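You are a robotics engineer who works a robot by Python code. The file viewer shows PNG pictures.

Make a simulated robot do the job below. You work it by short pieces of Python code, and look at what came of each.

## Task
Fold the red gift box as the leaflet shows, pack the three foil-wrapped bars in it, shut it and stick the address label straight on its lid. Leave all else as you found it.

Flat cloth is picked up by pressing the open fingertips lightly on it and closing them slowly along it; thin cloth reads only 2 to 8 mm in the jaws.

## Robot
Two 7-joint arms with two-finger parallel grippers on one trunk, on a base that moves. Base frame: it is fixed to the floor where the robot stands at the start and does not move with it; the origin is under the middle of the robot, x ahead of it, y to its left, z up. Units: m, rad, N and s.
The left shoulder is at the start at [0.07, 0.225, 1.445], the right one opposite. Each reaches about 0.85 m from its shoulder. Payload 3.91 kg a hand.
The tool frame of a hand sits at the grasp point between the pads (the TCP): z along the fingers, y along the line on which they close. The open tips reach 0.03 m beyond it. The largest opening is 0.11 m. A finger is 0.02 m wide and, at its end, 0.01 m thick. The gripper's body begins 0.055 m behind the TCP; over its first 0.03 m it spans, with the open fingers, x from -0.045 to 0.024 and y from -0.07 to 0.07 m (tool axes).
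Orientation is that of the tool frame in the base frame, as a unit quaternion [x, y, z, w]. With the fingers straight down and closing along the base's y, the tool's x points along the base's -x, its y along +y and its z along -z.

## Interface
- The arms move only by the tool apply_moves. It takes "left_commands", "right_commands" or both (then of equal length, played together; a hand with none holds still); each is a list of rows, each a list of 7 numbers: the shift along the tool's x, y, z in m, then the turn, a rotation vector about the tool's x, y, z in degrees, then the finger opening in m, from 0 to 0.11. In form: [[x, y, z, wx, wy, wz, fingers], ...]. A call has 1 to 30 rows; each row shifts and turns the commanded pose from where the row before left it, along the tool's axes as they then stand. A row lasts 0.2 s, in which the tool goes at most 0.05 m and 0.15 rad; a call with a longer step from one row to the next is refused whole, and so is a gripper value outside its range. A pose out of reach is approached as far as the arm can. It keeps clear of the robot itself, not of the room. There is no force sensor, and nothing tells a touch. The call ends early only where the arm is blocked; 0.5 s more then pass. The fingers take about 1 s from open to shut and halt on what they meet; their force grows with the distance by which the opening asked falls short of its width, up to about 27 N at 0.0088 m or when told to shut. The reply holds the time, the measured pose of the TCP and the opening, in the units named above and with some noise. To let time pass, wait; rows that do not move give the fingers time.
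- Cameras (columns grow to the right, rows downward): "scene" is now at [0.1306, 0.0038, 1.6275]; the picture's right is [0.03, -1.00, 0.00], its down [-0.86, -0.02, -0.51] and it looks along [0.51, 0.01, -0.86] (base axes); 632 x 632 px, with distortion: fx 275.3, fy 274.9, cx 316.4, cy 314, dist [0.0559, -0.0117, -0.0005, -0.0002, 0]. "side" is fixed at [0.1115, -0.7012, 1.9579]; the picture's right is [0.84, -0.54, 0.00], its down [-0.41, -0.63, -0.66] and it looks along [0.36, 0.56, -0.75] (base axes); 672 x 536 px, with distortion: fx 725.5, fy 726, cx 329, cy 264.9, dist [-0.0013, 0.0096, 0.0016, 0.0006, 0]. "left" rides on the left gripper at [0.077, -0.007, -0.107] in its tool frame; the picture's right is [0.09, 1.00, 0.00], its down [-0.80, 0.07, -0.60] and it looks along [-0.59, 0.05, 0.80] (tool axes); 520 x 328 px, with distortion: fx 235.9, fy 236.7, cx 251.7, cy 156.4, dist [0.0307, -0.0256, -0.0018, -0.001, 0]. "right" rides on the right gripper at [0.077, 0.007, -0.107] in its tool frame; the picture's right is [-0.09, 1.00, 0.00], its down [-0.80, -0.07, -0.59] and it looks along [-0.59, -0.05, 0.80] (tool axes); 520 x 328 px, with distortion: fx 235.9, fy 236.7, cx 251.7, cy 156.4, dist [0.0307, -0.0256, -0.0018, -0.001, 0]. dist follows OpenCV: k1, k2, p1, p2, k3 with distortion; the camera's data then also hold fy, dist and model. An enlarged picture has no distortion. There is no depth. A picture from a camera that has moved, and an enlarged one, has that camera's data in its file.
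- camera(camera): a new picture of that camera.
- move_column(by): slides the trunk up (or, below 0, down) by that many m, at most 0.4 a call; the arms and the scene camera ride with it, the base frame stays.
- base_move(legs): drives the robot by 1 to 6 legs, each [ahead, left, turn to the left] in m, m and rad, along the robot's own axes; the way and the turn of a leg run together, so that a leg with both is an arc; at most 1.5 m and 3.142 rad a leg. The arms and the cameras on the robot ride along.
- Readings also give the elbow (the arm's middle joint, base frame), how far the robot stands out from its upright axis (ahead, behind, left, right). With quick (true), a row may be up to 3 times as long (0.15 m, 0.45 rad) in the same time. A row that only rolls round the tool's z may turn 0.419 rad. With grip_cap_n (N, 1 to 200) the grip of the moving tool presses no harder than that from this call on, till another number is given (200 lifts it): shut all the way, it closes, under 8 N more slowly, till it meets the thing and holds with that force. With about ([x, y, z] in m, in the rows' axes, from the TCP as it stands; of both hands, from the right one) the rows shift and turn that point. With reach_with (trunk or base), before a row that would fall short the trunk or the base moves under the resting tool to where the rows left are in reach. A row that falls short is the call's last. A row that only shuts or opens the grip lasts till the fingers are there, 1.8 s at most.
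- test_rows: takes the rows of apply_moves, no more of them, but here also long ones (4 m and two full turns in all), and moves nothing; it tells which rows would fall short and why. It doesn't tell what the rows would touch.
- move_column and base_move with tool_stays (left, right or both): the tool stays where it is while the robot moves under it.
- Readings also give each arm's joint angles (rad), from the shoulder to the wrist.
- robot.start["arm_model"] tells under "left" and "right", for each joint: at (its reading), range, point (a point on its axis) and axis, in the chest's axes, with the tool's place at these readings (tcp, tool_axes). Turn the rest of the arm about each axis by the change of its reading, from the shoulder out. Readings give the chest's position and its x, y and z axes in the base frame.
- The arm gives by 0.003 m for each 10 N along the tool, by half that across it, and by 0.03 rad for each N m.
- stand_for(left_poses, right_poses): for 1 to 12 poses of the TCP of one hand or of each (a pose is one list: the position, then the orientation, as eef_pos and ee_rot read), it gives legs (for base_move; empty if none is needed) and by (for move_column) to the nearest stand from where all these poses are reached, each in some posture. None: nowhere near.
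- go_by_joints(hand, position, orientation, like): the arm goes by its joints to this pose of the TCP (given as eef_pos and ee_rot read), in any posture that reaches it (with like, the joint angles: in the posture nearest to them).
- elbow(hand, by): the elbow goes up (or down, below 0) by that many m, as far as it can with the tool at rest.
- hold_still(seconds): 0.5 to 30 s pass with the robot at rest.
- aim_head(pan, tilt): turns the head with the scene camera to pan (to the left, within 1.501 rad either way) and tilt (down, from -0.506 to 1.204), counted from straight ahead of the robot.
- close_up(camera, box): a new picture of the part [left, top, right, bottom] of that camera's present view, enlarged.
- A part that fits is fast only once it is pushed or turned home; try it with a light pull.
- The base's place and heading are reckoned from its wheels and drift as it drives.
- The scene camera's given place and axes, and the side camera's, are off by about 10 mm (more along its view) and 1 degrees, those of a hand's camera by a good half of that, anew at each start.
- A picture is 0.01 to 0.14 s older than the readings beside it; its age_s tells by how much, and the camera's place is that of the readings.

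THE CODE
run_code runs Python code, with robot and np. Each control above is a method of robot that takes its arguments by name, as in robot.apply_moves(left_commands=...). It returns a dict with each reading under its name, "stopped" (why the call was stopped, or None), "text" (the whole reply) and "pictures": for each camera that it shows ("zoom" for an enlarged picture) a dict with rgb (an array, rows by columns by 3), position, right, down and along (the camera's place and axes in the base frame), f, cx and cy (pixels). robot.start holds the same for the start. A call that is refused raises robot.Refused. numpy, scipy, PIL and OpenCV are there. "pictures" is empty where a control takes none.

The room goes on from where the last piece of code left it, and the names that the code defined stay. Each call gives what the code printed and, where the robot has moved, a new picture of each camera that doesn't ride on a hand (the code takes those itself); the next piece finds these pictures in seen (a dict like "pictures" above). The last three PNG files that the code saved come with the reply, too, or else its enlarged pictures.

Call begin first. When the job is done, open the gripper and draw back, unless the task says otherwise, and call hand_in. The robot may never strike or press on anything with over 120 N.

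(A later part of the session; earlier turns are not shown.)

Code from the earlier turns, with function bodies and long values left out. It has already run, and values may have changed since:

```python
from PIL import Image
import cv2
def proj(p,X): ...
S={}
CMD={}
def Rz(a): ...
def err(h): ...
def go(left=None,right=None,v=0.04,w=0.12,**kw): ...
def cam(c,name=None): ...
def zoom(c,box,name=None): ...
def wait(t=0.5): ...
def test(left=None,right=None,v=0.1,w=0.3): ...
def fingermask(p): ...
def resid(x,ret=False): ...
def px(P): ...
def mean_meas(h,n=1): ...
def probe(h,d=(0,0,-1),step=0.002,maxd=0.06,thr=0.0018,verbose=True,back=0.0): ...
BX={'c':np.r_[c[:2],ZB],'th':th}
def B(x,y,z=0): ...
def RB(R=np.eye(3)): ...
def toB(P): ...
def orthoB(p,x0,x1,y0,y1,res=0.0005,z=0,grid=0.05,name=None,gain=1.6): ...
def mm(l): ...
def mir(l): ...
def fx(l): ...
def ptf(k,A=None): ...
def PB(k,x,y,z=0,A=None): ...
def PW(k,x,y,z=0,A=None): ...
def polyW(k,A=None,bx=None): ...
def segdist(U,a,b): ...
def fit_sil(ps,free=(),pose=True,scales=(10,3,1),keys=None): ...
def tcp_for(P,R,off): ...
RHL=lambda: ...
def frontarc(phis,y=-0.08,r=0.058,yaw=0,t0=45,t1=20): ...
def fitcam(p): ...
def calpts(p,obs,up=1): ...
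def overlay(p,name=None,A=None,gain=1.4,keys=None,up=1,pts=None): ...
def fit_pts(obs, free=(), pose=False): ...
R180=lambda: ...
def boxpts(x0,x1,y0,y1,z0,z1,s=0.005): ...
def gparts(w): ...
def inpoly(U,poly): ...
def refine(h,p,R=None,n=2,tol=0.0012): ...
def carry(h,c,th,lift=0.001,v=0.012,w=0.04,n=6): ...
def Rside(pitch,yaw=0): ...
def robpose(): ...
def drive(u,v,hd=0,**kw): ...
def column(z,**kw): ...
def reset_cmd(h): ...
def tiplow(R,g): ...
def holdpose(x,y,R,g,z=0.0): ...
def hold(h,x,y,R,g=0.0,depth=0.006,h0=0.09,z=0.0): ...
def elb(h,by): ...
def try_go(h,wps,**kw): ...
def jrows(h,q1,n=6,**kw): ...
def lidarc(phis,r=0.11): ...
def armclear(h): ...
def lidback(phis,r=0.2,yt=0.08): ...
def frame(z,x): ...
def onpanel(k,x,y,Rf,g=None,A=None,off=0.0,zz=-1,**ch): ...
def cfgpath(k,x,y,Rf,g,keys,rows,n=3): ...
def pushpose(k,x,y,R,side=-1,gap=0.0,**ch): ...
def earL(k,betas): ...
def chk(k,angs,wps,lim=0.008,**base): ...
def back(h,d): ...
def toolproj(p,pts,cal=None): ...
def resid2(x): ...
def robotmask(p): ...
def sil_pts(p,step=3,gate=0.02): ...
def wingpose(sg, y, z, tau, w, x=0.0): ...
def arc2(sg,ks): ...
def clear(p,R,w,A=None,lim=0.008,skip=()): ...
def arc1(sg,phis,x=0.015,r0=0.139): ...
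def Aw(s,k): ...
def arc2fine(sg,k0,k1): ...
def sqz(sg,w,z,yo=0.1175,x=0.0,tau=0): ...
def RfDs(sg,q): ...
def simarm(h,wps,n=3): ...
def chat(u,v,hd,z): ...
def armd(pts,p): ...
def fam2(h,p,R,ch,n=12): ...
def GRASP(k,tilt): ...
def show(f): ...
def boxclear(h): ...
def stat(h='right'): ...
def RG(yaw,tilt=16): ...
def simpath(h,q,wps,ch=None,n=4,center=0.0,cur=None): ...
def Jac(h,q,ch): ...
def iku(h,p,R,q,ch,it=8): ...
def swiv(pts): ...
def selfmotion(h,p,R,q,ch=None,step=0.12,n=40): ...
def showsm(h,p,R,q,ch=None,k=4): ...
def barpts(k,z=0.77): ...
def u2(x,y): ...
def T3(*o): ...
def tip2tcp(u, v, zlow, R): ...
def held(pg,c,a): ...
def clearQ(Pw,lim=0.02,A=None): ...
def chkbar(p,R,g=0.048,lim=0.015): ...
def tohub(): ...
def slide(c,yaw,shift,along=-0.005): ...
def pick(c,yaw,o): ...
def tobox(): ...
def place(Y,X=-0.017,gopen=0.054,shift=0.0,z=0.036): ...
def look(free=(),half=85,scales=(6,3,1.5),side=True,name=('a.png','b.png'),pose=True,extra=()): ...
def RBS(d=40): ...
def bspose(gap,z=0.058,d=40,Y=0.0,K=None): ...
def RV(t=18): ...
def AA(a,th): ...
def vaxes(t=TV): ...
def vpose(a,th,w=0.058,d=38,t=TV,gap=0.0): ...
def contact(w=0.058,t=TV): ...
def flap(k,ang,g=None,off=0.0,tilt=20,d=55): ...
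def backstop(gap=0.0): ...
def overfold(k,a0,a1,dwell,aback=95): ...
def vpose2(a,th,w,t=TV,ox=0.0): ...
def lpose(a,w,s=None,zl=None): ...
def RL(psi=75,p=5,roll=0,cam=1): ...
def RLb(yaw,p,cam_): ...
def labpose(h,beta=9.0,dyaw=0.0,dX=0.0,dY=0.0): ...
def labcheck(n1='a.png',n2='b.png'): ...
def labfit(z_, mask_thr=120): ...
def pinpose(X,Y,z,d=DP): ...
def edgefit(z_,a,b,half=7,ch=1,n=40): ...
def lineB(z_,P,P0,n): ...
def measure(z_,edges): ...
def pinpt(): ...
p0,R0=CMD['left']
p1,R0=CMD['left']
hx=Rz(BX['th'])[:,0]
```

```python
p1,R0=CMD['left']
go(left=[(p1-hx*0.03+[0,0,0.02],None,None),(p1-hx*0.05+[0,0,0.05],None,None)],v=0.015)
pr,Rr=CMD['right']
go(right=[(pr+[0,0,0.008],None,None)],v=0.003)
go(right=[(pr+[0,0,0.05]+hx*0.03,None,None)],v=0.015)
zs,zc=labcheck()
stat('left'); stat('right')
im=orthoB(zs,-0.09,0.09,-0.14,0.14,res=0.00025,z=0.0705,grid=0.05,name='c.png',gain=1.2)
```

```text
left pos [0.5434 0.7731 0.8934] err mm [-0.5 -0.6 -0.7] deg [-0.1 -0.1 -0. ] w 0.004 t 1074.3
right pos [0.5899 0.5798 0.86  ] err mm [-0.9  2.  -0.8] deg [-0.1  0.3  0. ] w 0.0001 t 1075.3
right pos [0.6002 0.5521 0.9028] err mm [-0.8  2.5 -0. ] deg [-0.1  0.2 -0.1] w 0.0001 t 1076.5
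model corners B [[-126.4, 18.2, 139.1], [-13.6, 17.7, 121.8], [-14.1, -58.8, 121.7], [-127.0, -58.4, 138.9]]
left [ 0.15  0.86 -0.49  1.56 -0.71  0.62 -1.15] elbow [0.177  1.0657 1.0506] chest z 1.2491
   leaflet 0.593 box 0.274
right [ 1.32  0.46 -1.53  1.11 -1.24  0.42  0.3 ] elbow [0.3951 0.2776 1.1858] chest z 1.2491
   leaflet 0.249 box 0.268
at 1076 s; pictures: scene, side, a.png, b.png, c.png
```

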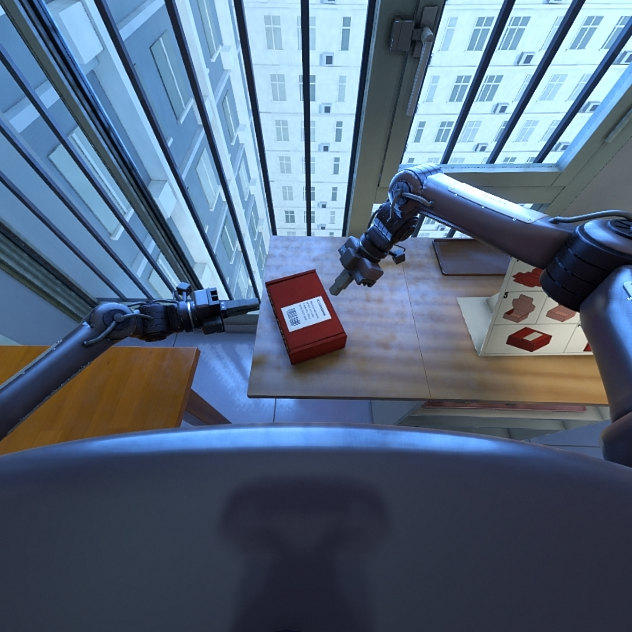

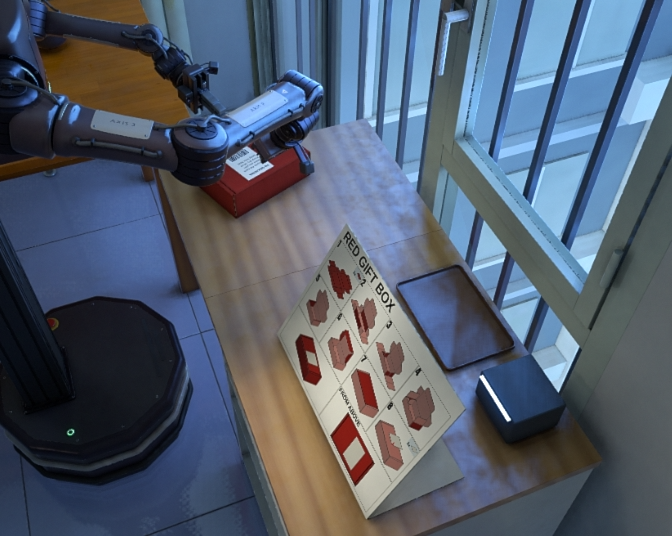

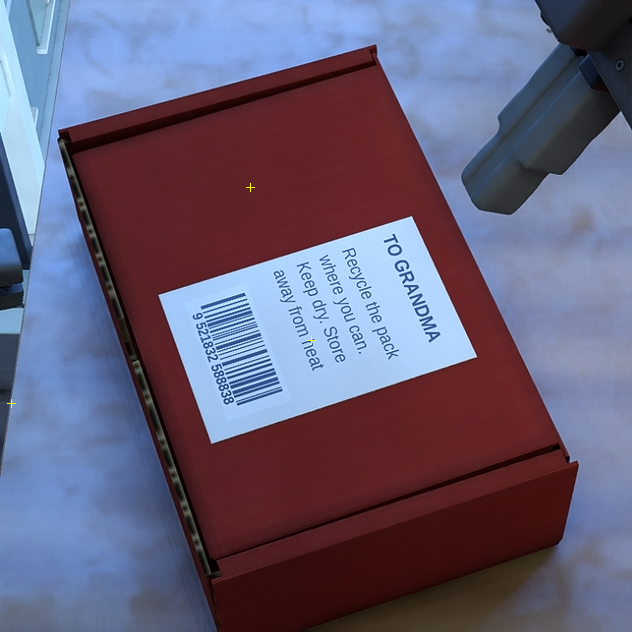

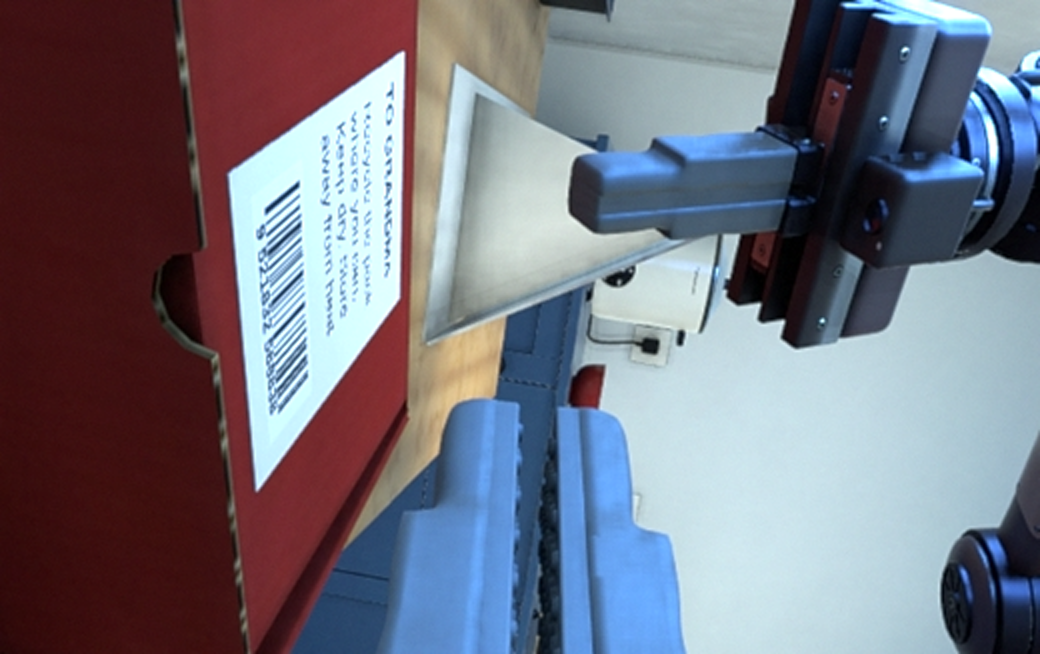

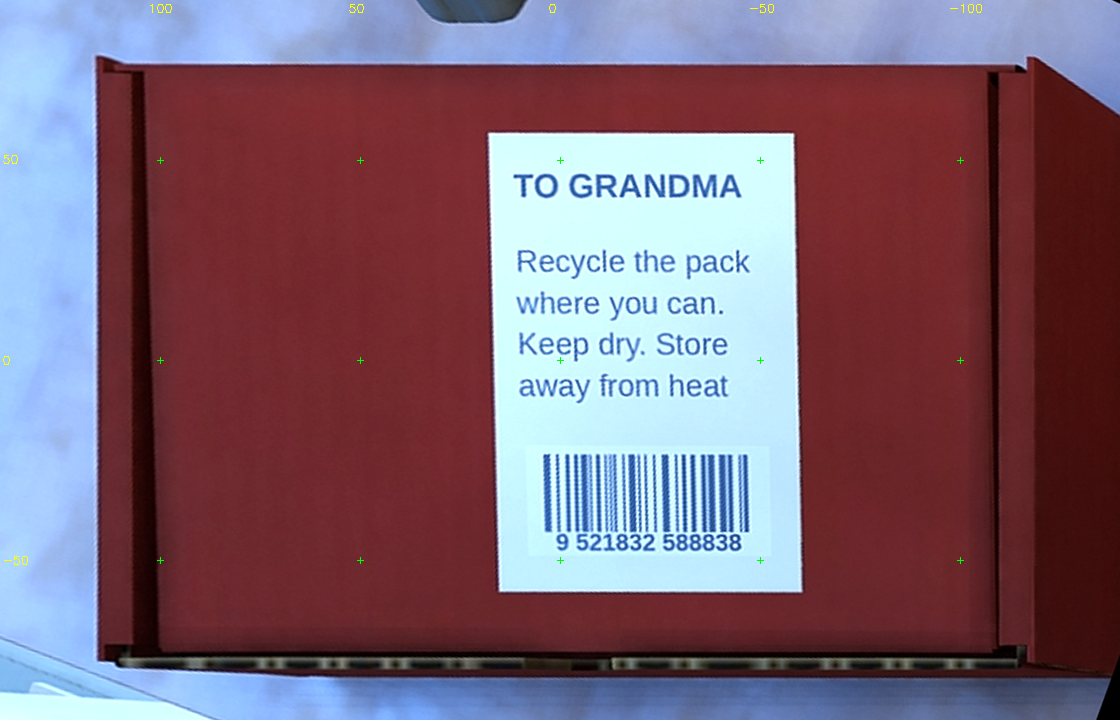

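```python
def press(X,Y,zs_,hold=1.5,z0=0.080,verbose=True):
    go(right=[(*pinpose(X,Y,0.088),None),(*pinpose(X,Y,z0),None)],v=0.015,quiet=True)
    go(right=[(*pinpose(X,Y,0.073),None)],v=0.004,quiet=True)
    for z in zs_:
        go(right=[(*pinpose(X,Y,z),None)],v=0.002,quiet=True)
        e=err('right')[0]
        if verbose: print(X,Y,'cmd z',z,'pin',pinpt(),'err',np.round(e*1000,1))
        if e[2]>0.0042: break
    wait(hold)
    print('held',pinpt(),np.round(err('right')[0]*1000,1))
press(0.0,-0.0215,[0.070,0.068,0.067,0.066,0.065])
zs,zc=labcheck()
```

```text
0.0 -0.0215 cmd z 0.07 pin [  0.3 -23.3  69.7] err [-1.5 -0.8 -0.3]
0.0 -0.0215 cmd z 0.068 pin [  0.5 -23.   69.2] err [-1.2 -1.   1.2]
0.0 -0.0215 cmd z 0.067 pin [ -0.6 -22.8  69.3] err [-1.4  0.1  2.3]
0.0 -0.0215 cmd z 0.066 pin [ -0.7 -22.8  69.2] err [-1.4  0.1  3.2]
0.0 -0.0215 cmd z 0.065 pin [ -0.7 -22.8  69.1] err [-1.4  0.1  4.1]
held [ -0.7 -22.8  69.1] [-1.4  0.1  4.1]
model corners B [[-126.6, 18.0, 139.2], [-13.8, 17.4, 121.9], [-14.3, -59.0, 121.8], [-127.2, -58.6, 139.0]]
at 1083 s; pictures: scene, side, a.png, b.png
```

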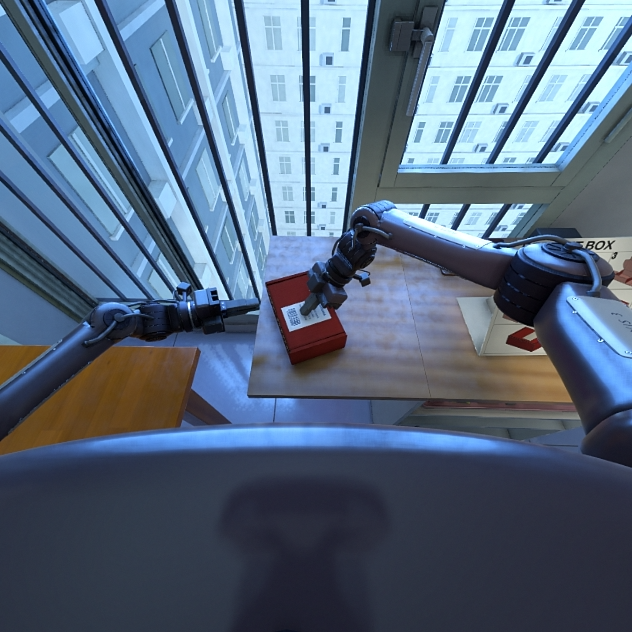

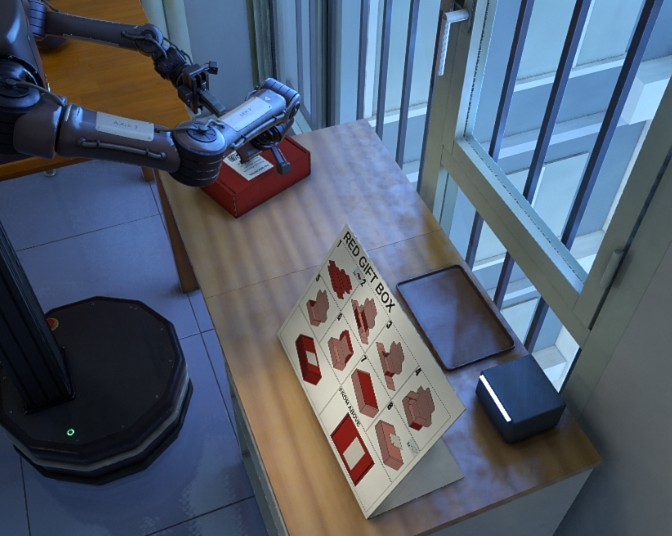

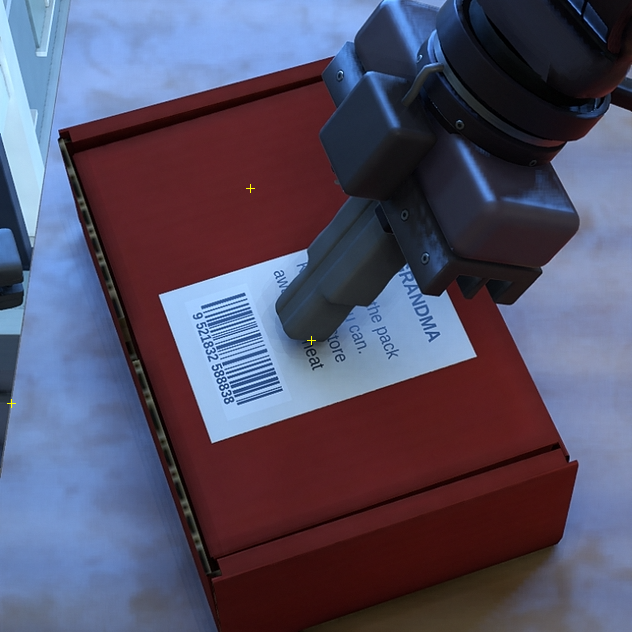

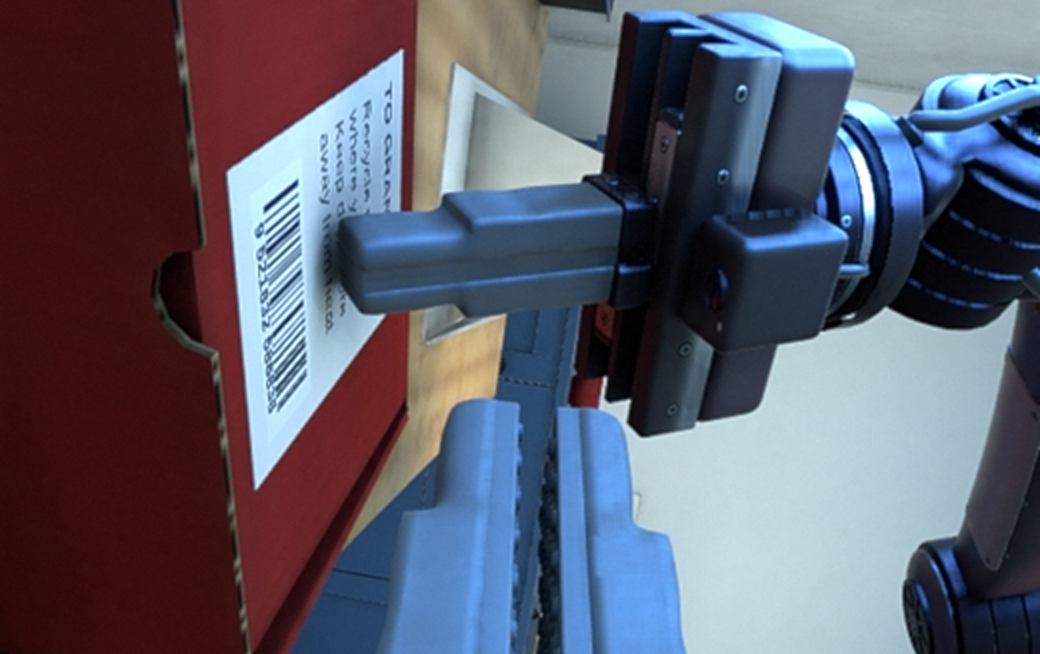

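```python
def lift_pin():
    p,R=CMD['right']; q=toB(p+R[:,0]*0.01+R[:,2]*0.03)
    go(right=[(*pinpose(q[0],q[1],0.074),None)],v=0.004,quiet=True)
    go(right=[(*pinpose(q[0],q[1],0.088),None)],v=0.015,quiet=True)
go(right=[(*pinpose(0,-0.0215,0.064),None)],v=0.002); wait(1.5); print(pinpt())
lift_pin()
for X,Y in [(-0.040,-0.0215),(-0.044,0.002),(-0.044,-0.045),(0.0,-0.045),(0.0,0.002),(0.044,0.002),(0.044,-0.045),(0.040,-0.0215)]:
    zsurf=0.0692+X*0.026
    press(X,Y,[zsurf,zsurf-0.002,zsurf-0.004],hold=1.2,verbose=False)
    lift_pin()
go(right=[(*pinpose(0.08,-0.0215,0.125),None)],v=0.02)
zs,zc=labcheck()
stat('right')
im=orthoB(zs,-0.09,0.09,-0.14,0.14,res=0.00025,z=0.0705,grid=0.05,name='c.png',gain=1.2)
```

```text
right pos [0.572  0.6259 0.8518] err mm [-1.4  0.1  5. ] deg [0.2 0.1 0.1] w 0.0001 t 1083.4
[ -0.7 -22.9  69. ]
held [-40.5 -22.   68.1] [-0.4  0.1  3.8]
held [-43.7   2.3  66.5] [ 0.6 -0.2  2.4]
held [-44.3 -46.2  67.4] [-1.1 -0.1  3.3]
held [ -1.8 -45.3  69.9] [-0.8  1.5  4.7]
held [-0.8  1.9 69.7] [-0.2  0.7  4.5]
held [42.9  1.4 70.9] [-0.8  0.8  4.5]
held [ 43.5 -43.9  70.4] [1.1 0.8 4. ]
held [ 39.6 -21.9  71. ] [-0.4  0.2  4.7]
right pos [0.5994 0.551  0.9082] err mm [-1.2  0.4  0.4] deg [-0.2  0.3  0. ] w 0.0001 t 1137.1
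model corners B [[-126.8, 17.7, 140.0], [-14.0, 17.2, 122.7], [-14.6, -59.3, 122.6], [-127.4, -58.9, 139.8]]
right [ 1.31  0.47 -1.49  1.11 -1.27  0.4   0.28] elbow [0.3923 0.2757 1.1801] chest z 1.251
   leaflet 0.248 box 0.273
at 1137 s; pictures: scene, side, a.png, b.png, c.png
```

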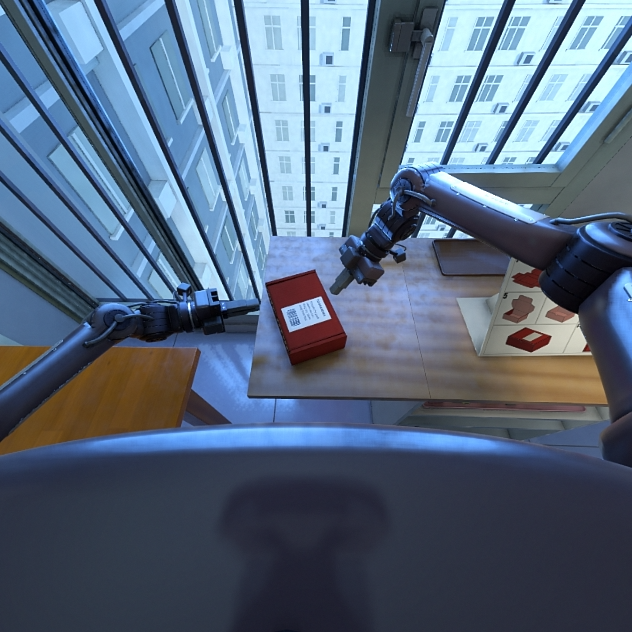

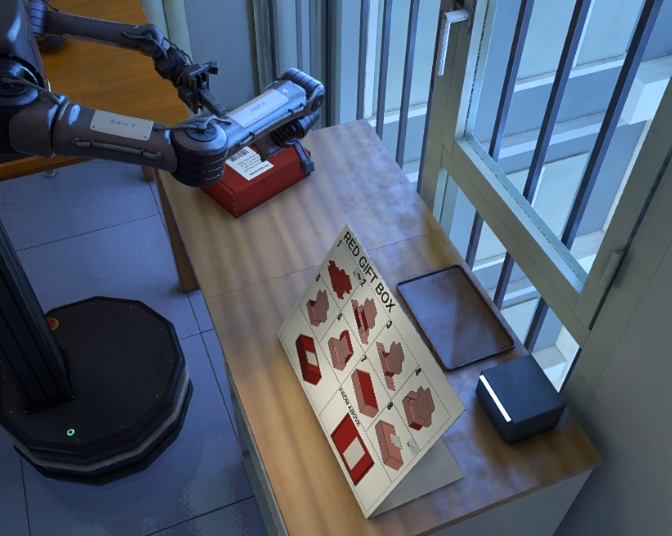

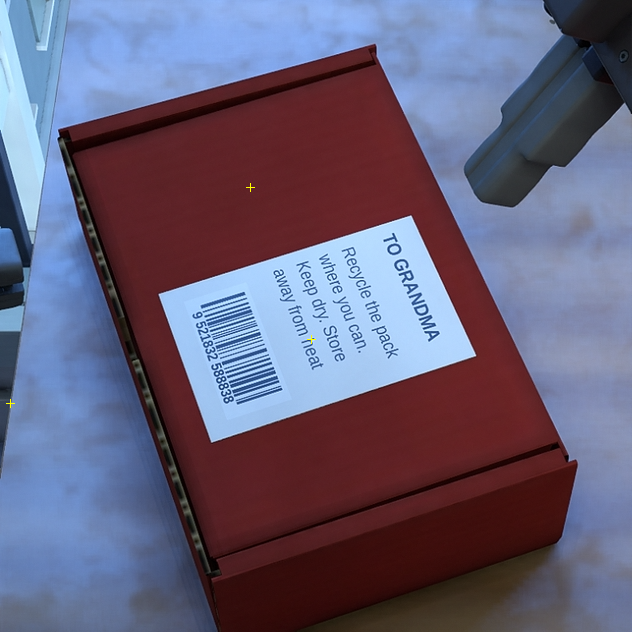

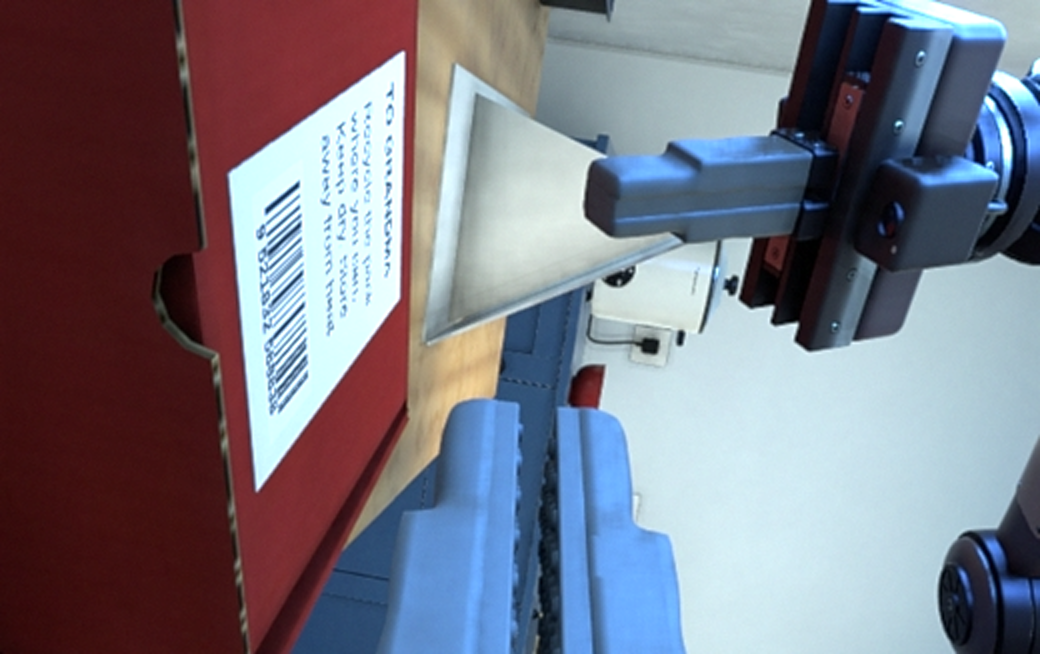

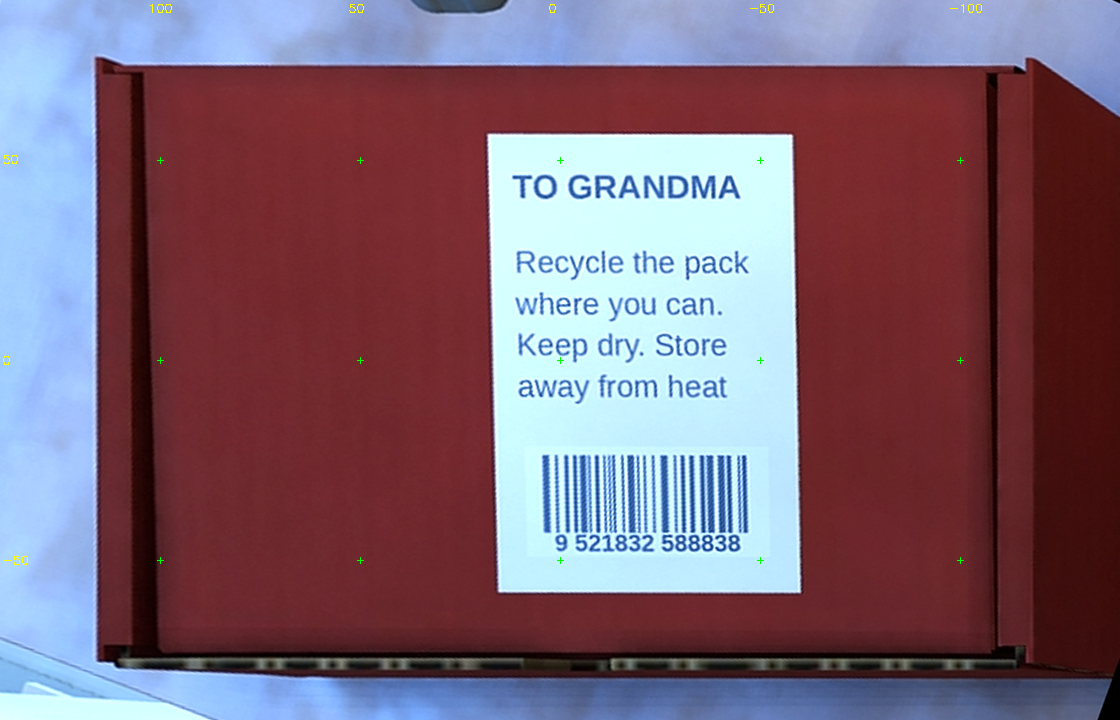

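```python
im0=im.copy()
press(0.0,-0.025,[0.069,0.067],hold=0.5)
go(right=[(*pinpose(0.0,-0.018,0.067),None)],v=0.001)
print(pinpt())
lift_pin()
go(right=[(*pinpose(0.08,-0.0215,0.125),None)],v=0.02)
zs,zc=labcheck()
im=orthoB(zs,-0.09,0.09,-0.14,0.14,res=0.00025,z=0.0705,grid=0.05,name='c.png',gain=1.2)
def shift(a,b,box):
    x0,y0,x1,y1=box
    A=cv2.cvtColor(a,cv2.COLOR_RGB2GRAY); Bq=cv2.cvtColor(b,cv2.COLOR_RGB2GRAY)
    T=A[y0:y1,x0:x1]; m=40
    xa,ya=max(0,x0-m),max(0,y0-m)
    r=cv2.matchTemplate(Bq[ya:y1+m,xa:x1+m],T,cv2.TM_CCOEFF_NORMED); _,s,_,l=cv2.minMaxLoc(r)
    return (l[0]+xa-x0)*0.25,(l[1]+ya-y0)*0.25,round(s,2)
for nm,bx in [('label top',(470,120,810,300)),('label bottom',(480,440,820,610)),('box TL',(70,40,200,130)),('box TR',(950,45,1060,130)),('box BL',(70,600,200,675))]:
    print(nm,shift(im0,im,bx))
```

```text
0.0 -0.025 cmd z 0.069 pin [ -1.1 -25.5  68.3] err [-0.7  0.9 -0.7]
0.0 -0.025 cmd z 0.067 pin [ -1.  -25.5  68.1] err [-0.7  0.8  1.1]
held [ -1.  -25.5  68. ] [-0.7  0.8  1. ]
right pos [0.5756 0.627  0.8526] err mm [-1.   0.   2.8] deg [-0.1  0.4  0.1] w 0.0001 t 1142.9
[ -0.4 -19.2  69.8]
right pos [0.5999 0.5527 0.9082] err mm [-0.7  2.1  0.4] deg [-0.1  0.2 -0.1] w 0.0001 t 1145.8
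model corners B [[-126.7, 18.3, 140.1], [-13.9, 17.8, 122.8], [-14.4, -58.7, 122.7], [-127.3, -58.3, 139.9]]
label top (-0.5, 0.0, 0.99)
label bottom (-0.5, 0.0, 0.98)
box TL (-0.5, 0.0, 1.0)
box TR (-0.5, 0.0, 1.0)
box BL (-0.5, 0.25, 0.99)
at 1146 s; pictures: scene, side, a.png, b.png, c.png
```

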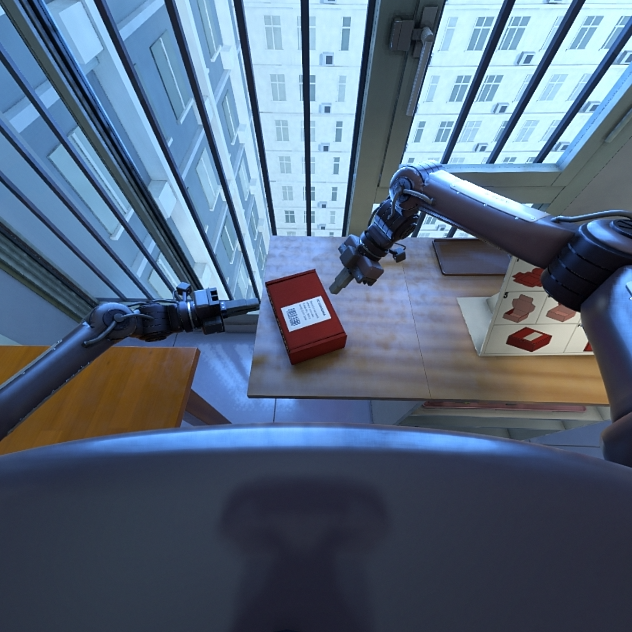

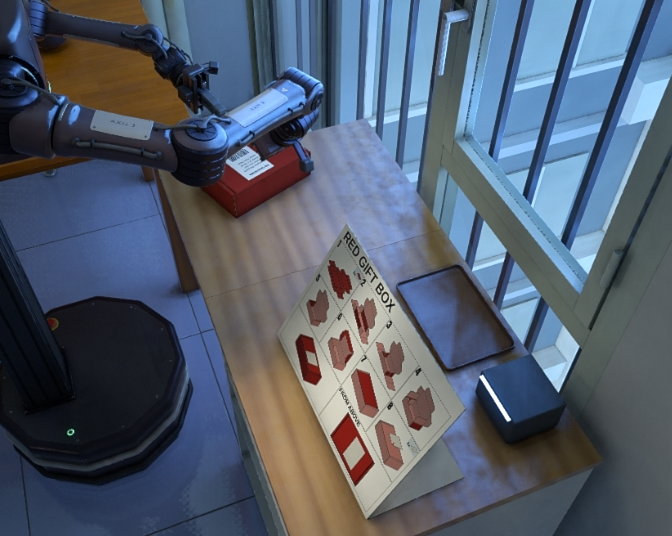

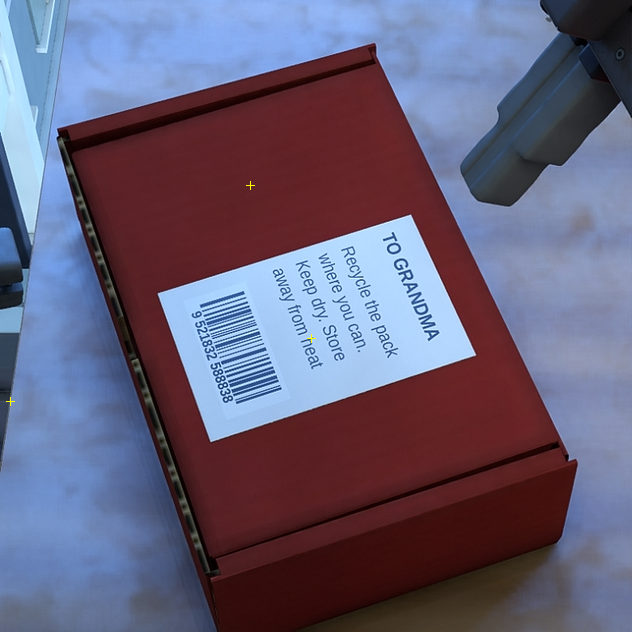

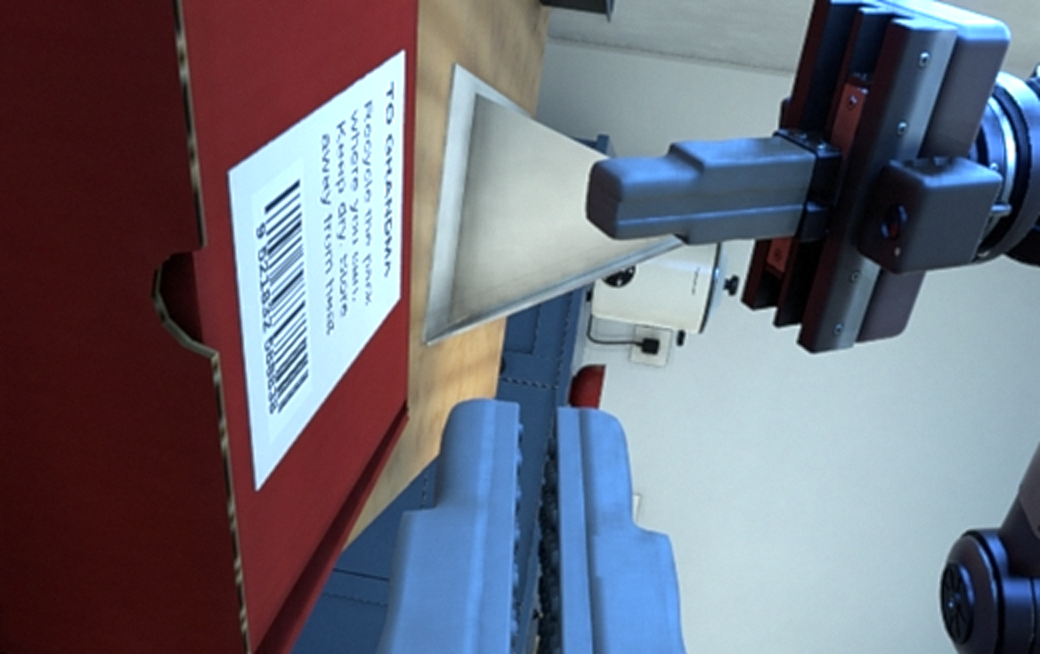

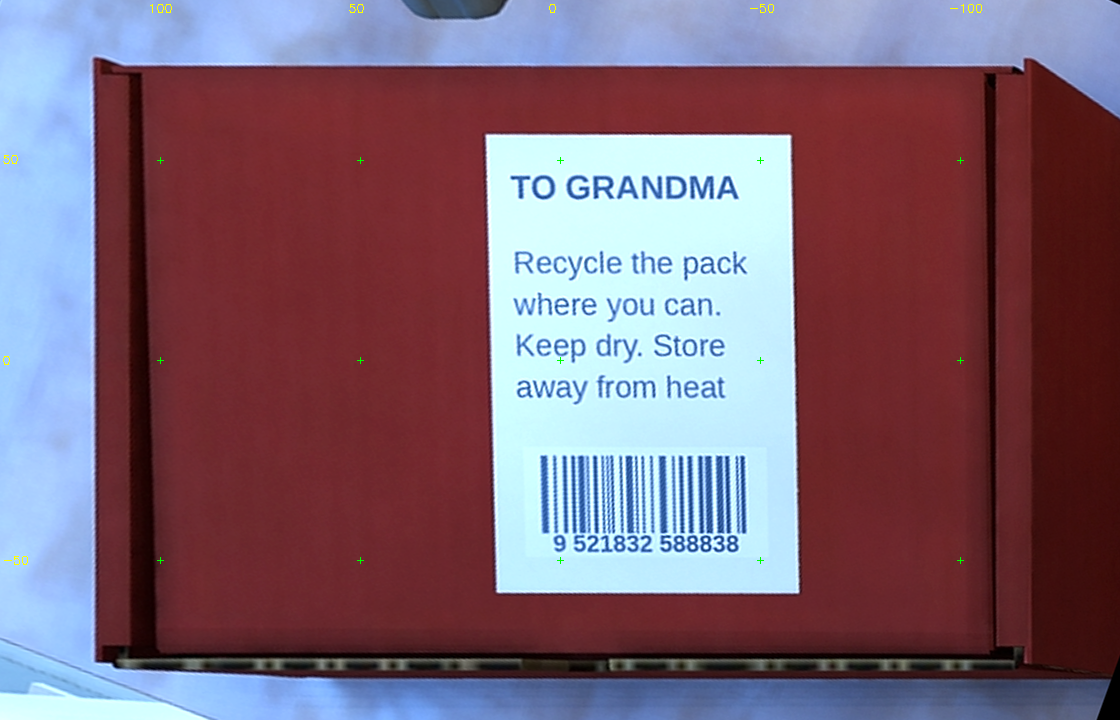

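```python
pl,Rl=CMD['left']; pr,Rr=CMD['right']
L=[(pl-hx*0.02+[0,0,0.10],Rl,0.004)]
Rw=[(pr+hx*0.02+[0,0,0.11],Rr,0.0)]
test(left=L,right=Rw)
go(left=L,right=Rw,v=0.02)
go(left=[(None,None,0.08)],right=[(None,None,0.08)])
wait(1.0)
stat('left'); stat('right'); print(S['left_gripper_width'],S['right_gripper_width'])
zd=zoom('side',[270,210,500,530],'a.png')
zs,zc=None,None
ps=cam('scene'); c=proj(ps,B(0,0,0.05)[None])[0]; zs=zoom('scene',[c[0]-60,c[1]-60,c[0]+60,c[1]+60],'b.png')
cam('right','c.png');
```

```text
every row is in reach
left pos [0.536  0.7937 0.9944] err mm [-1.1  1.2  0.3] deg [-0.1 -0.1 -0. ] w 0.004 t 1147.5
right pos [0.6088 0.5328 1.0183] err mm [1.4 1.  0.5] deg [-0.1  0.2 -0.1] w 0.0001 t 1147.5
left pos [0.5357 0.7928 0.9946] err mm [-1.4  0.3  0.5] deg [-0.4  0.1  0. ] w 0.0802 t 1148.8
right pos [0.6083 0.533  1.0162] err mm [ 0.9  1.3 -1.6] deg [-0.4 -0.2 -0. ] w 0.0802 t 1148.8
left [ 0.04  1.01 -0.24  1.84 -0.71  0.59 -0.9 ] elbow [0.1539 1.0965 1.084 ] chest z 1.245
   leaflet 0.616 box 0.341
right [ 1.65  0.55 -1.71  1.26 -1.24  0.65  0.46] elbow [0.3942 0.2543 1.2636] chest z 1.245
   leaflet 0.294 box 0.378
0.0802 0.0802
at 1150 s; pictures: scene, side, a.png, b.png, c.png
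```

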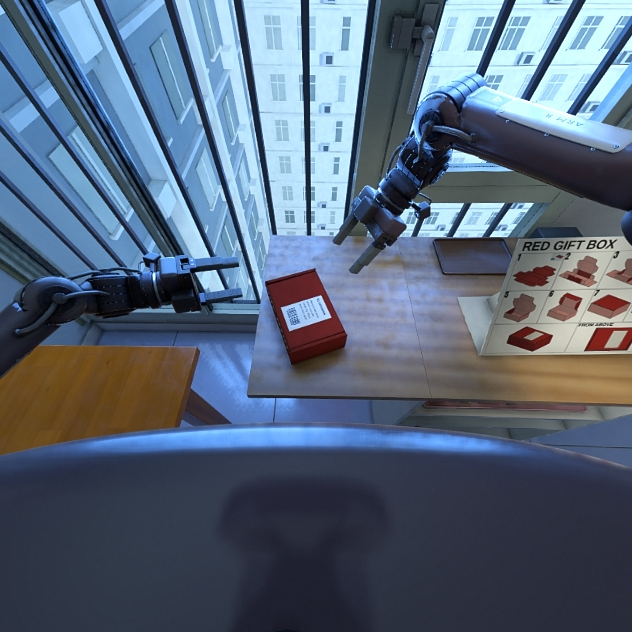

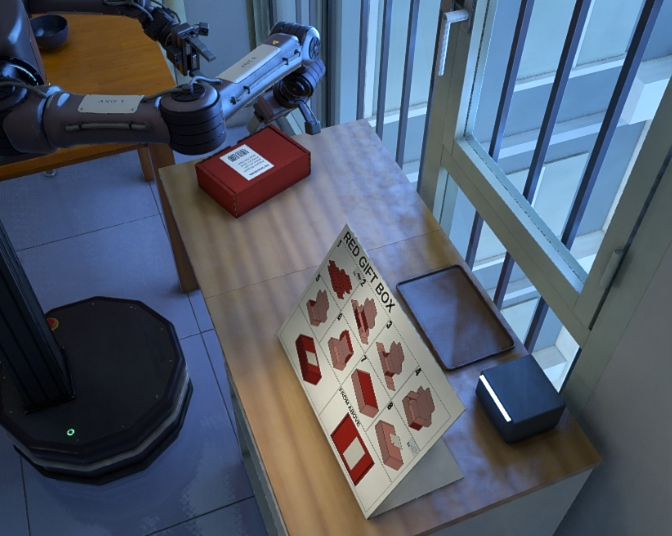

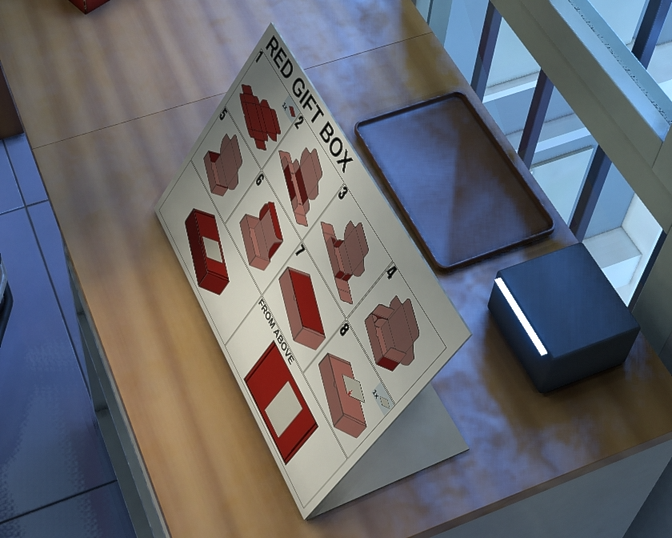

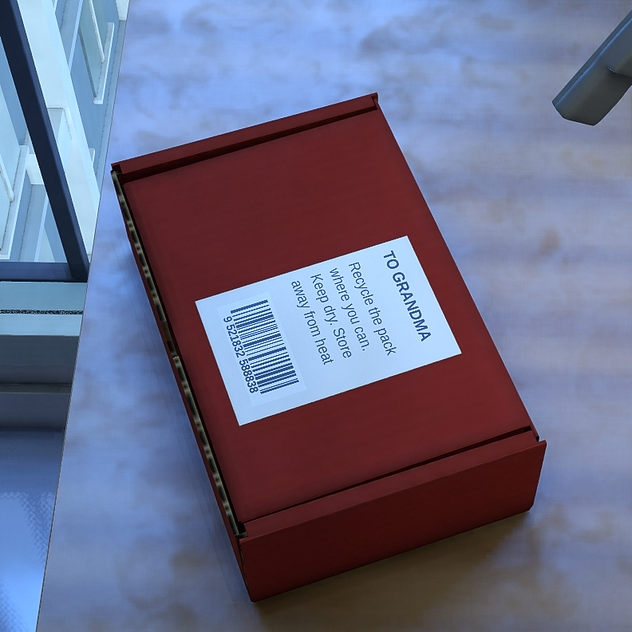

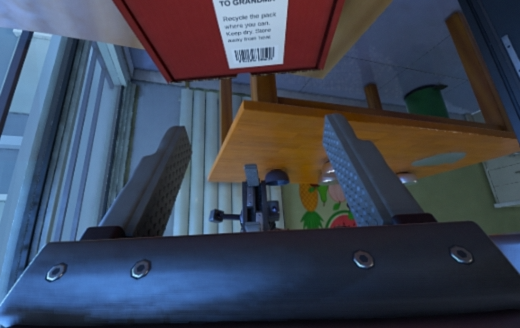

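```python
wait(5)
a=robot.start['pictures']['side']['rgb'] if 'pictures' in robot.start else robot.start['side']['rgb']
b=cam('side')['rgb']
Image.fromarray(np.hstack([a,b])).save('a.png')
zoom('scene',[495,230,632,367],'b.png')
zoom('side',[180,110,330,230],'c.png');
```

```text
at 1155 s; pictures: scene, side, a.png, b.png, c.png
```

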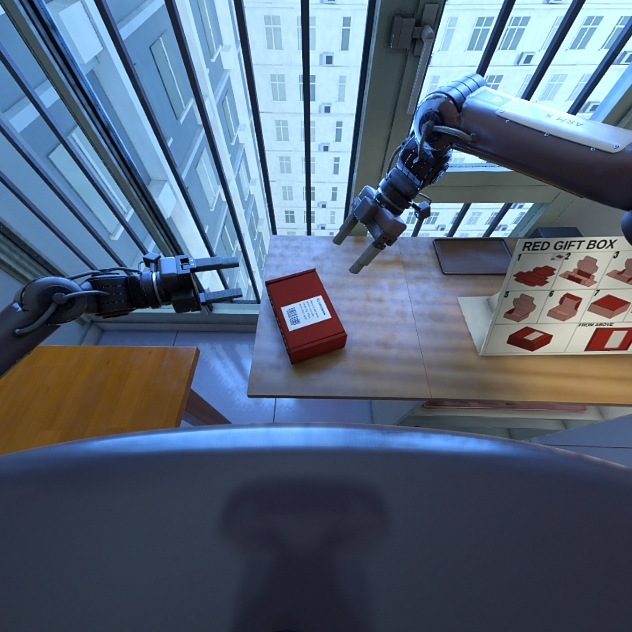

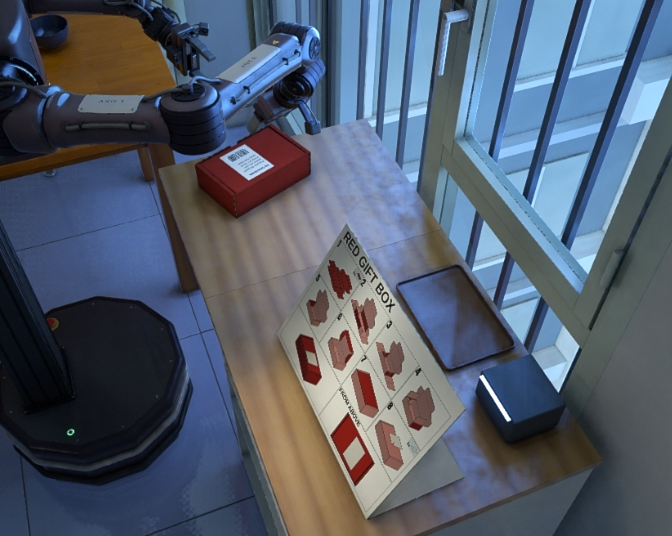

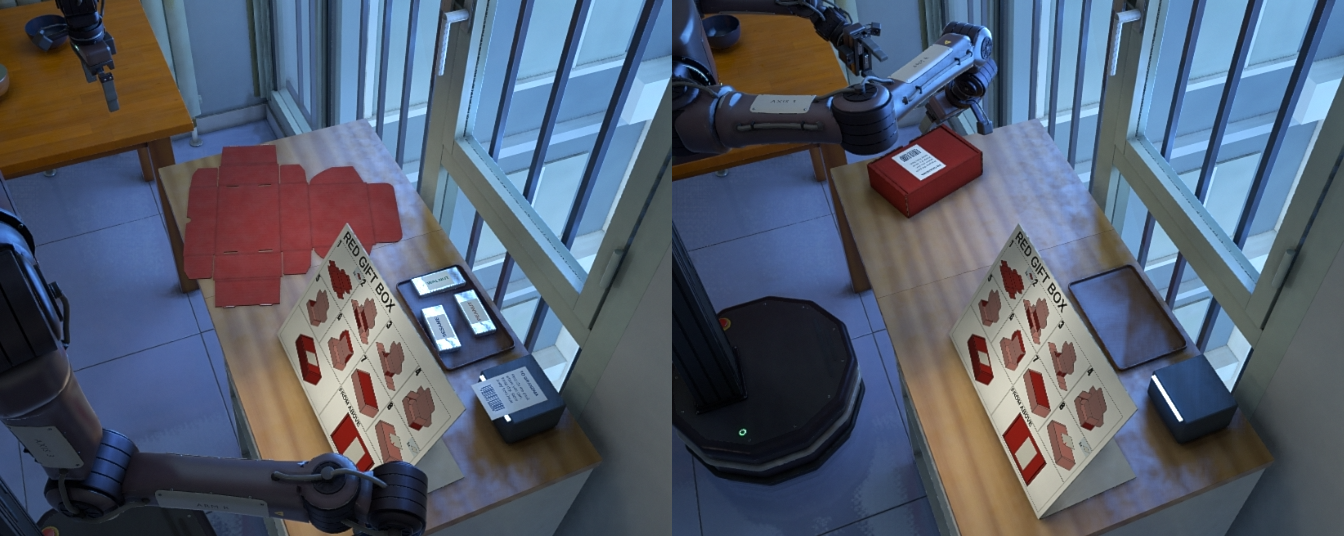

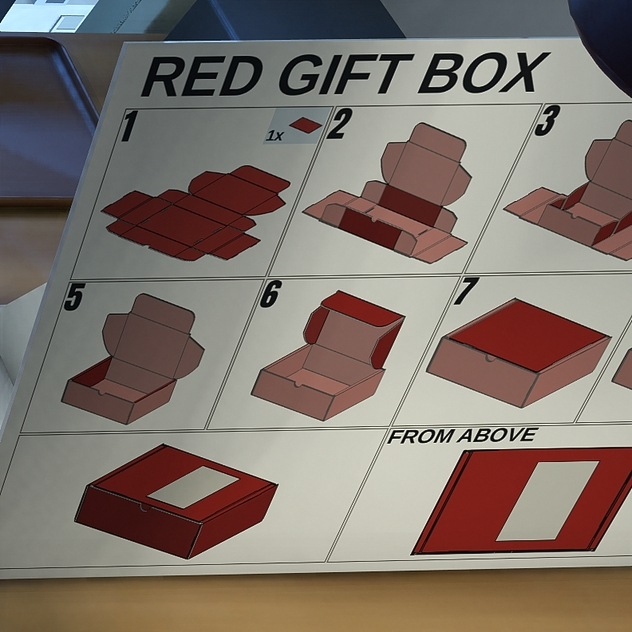

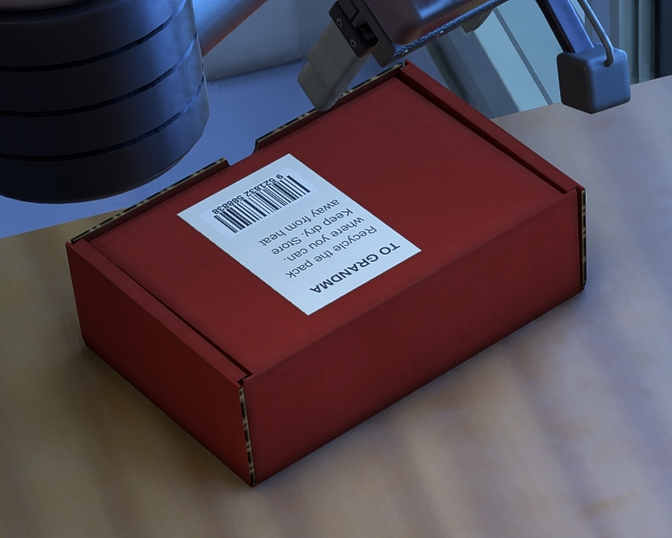

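Request:
hand_in()

```text
Handed in.
```

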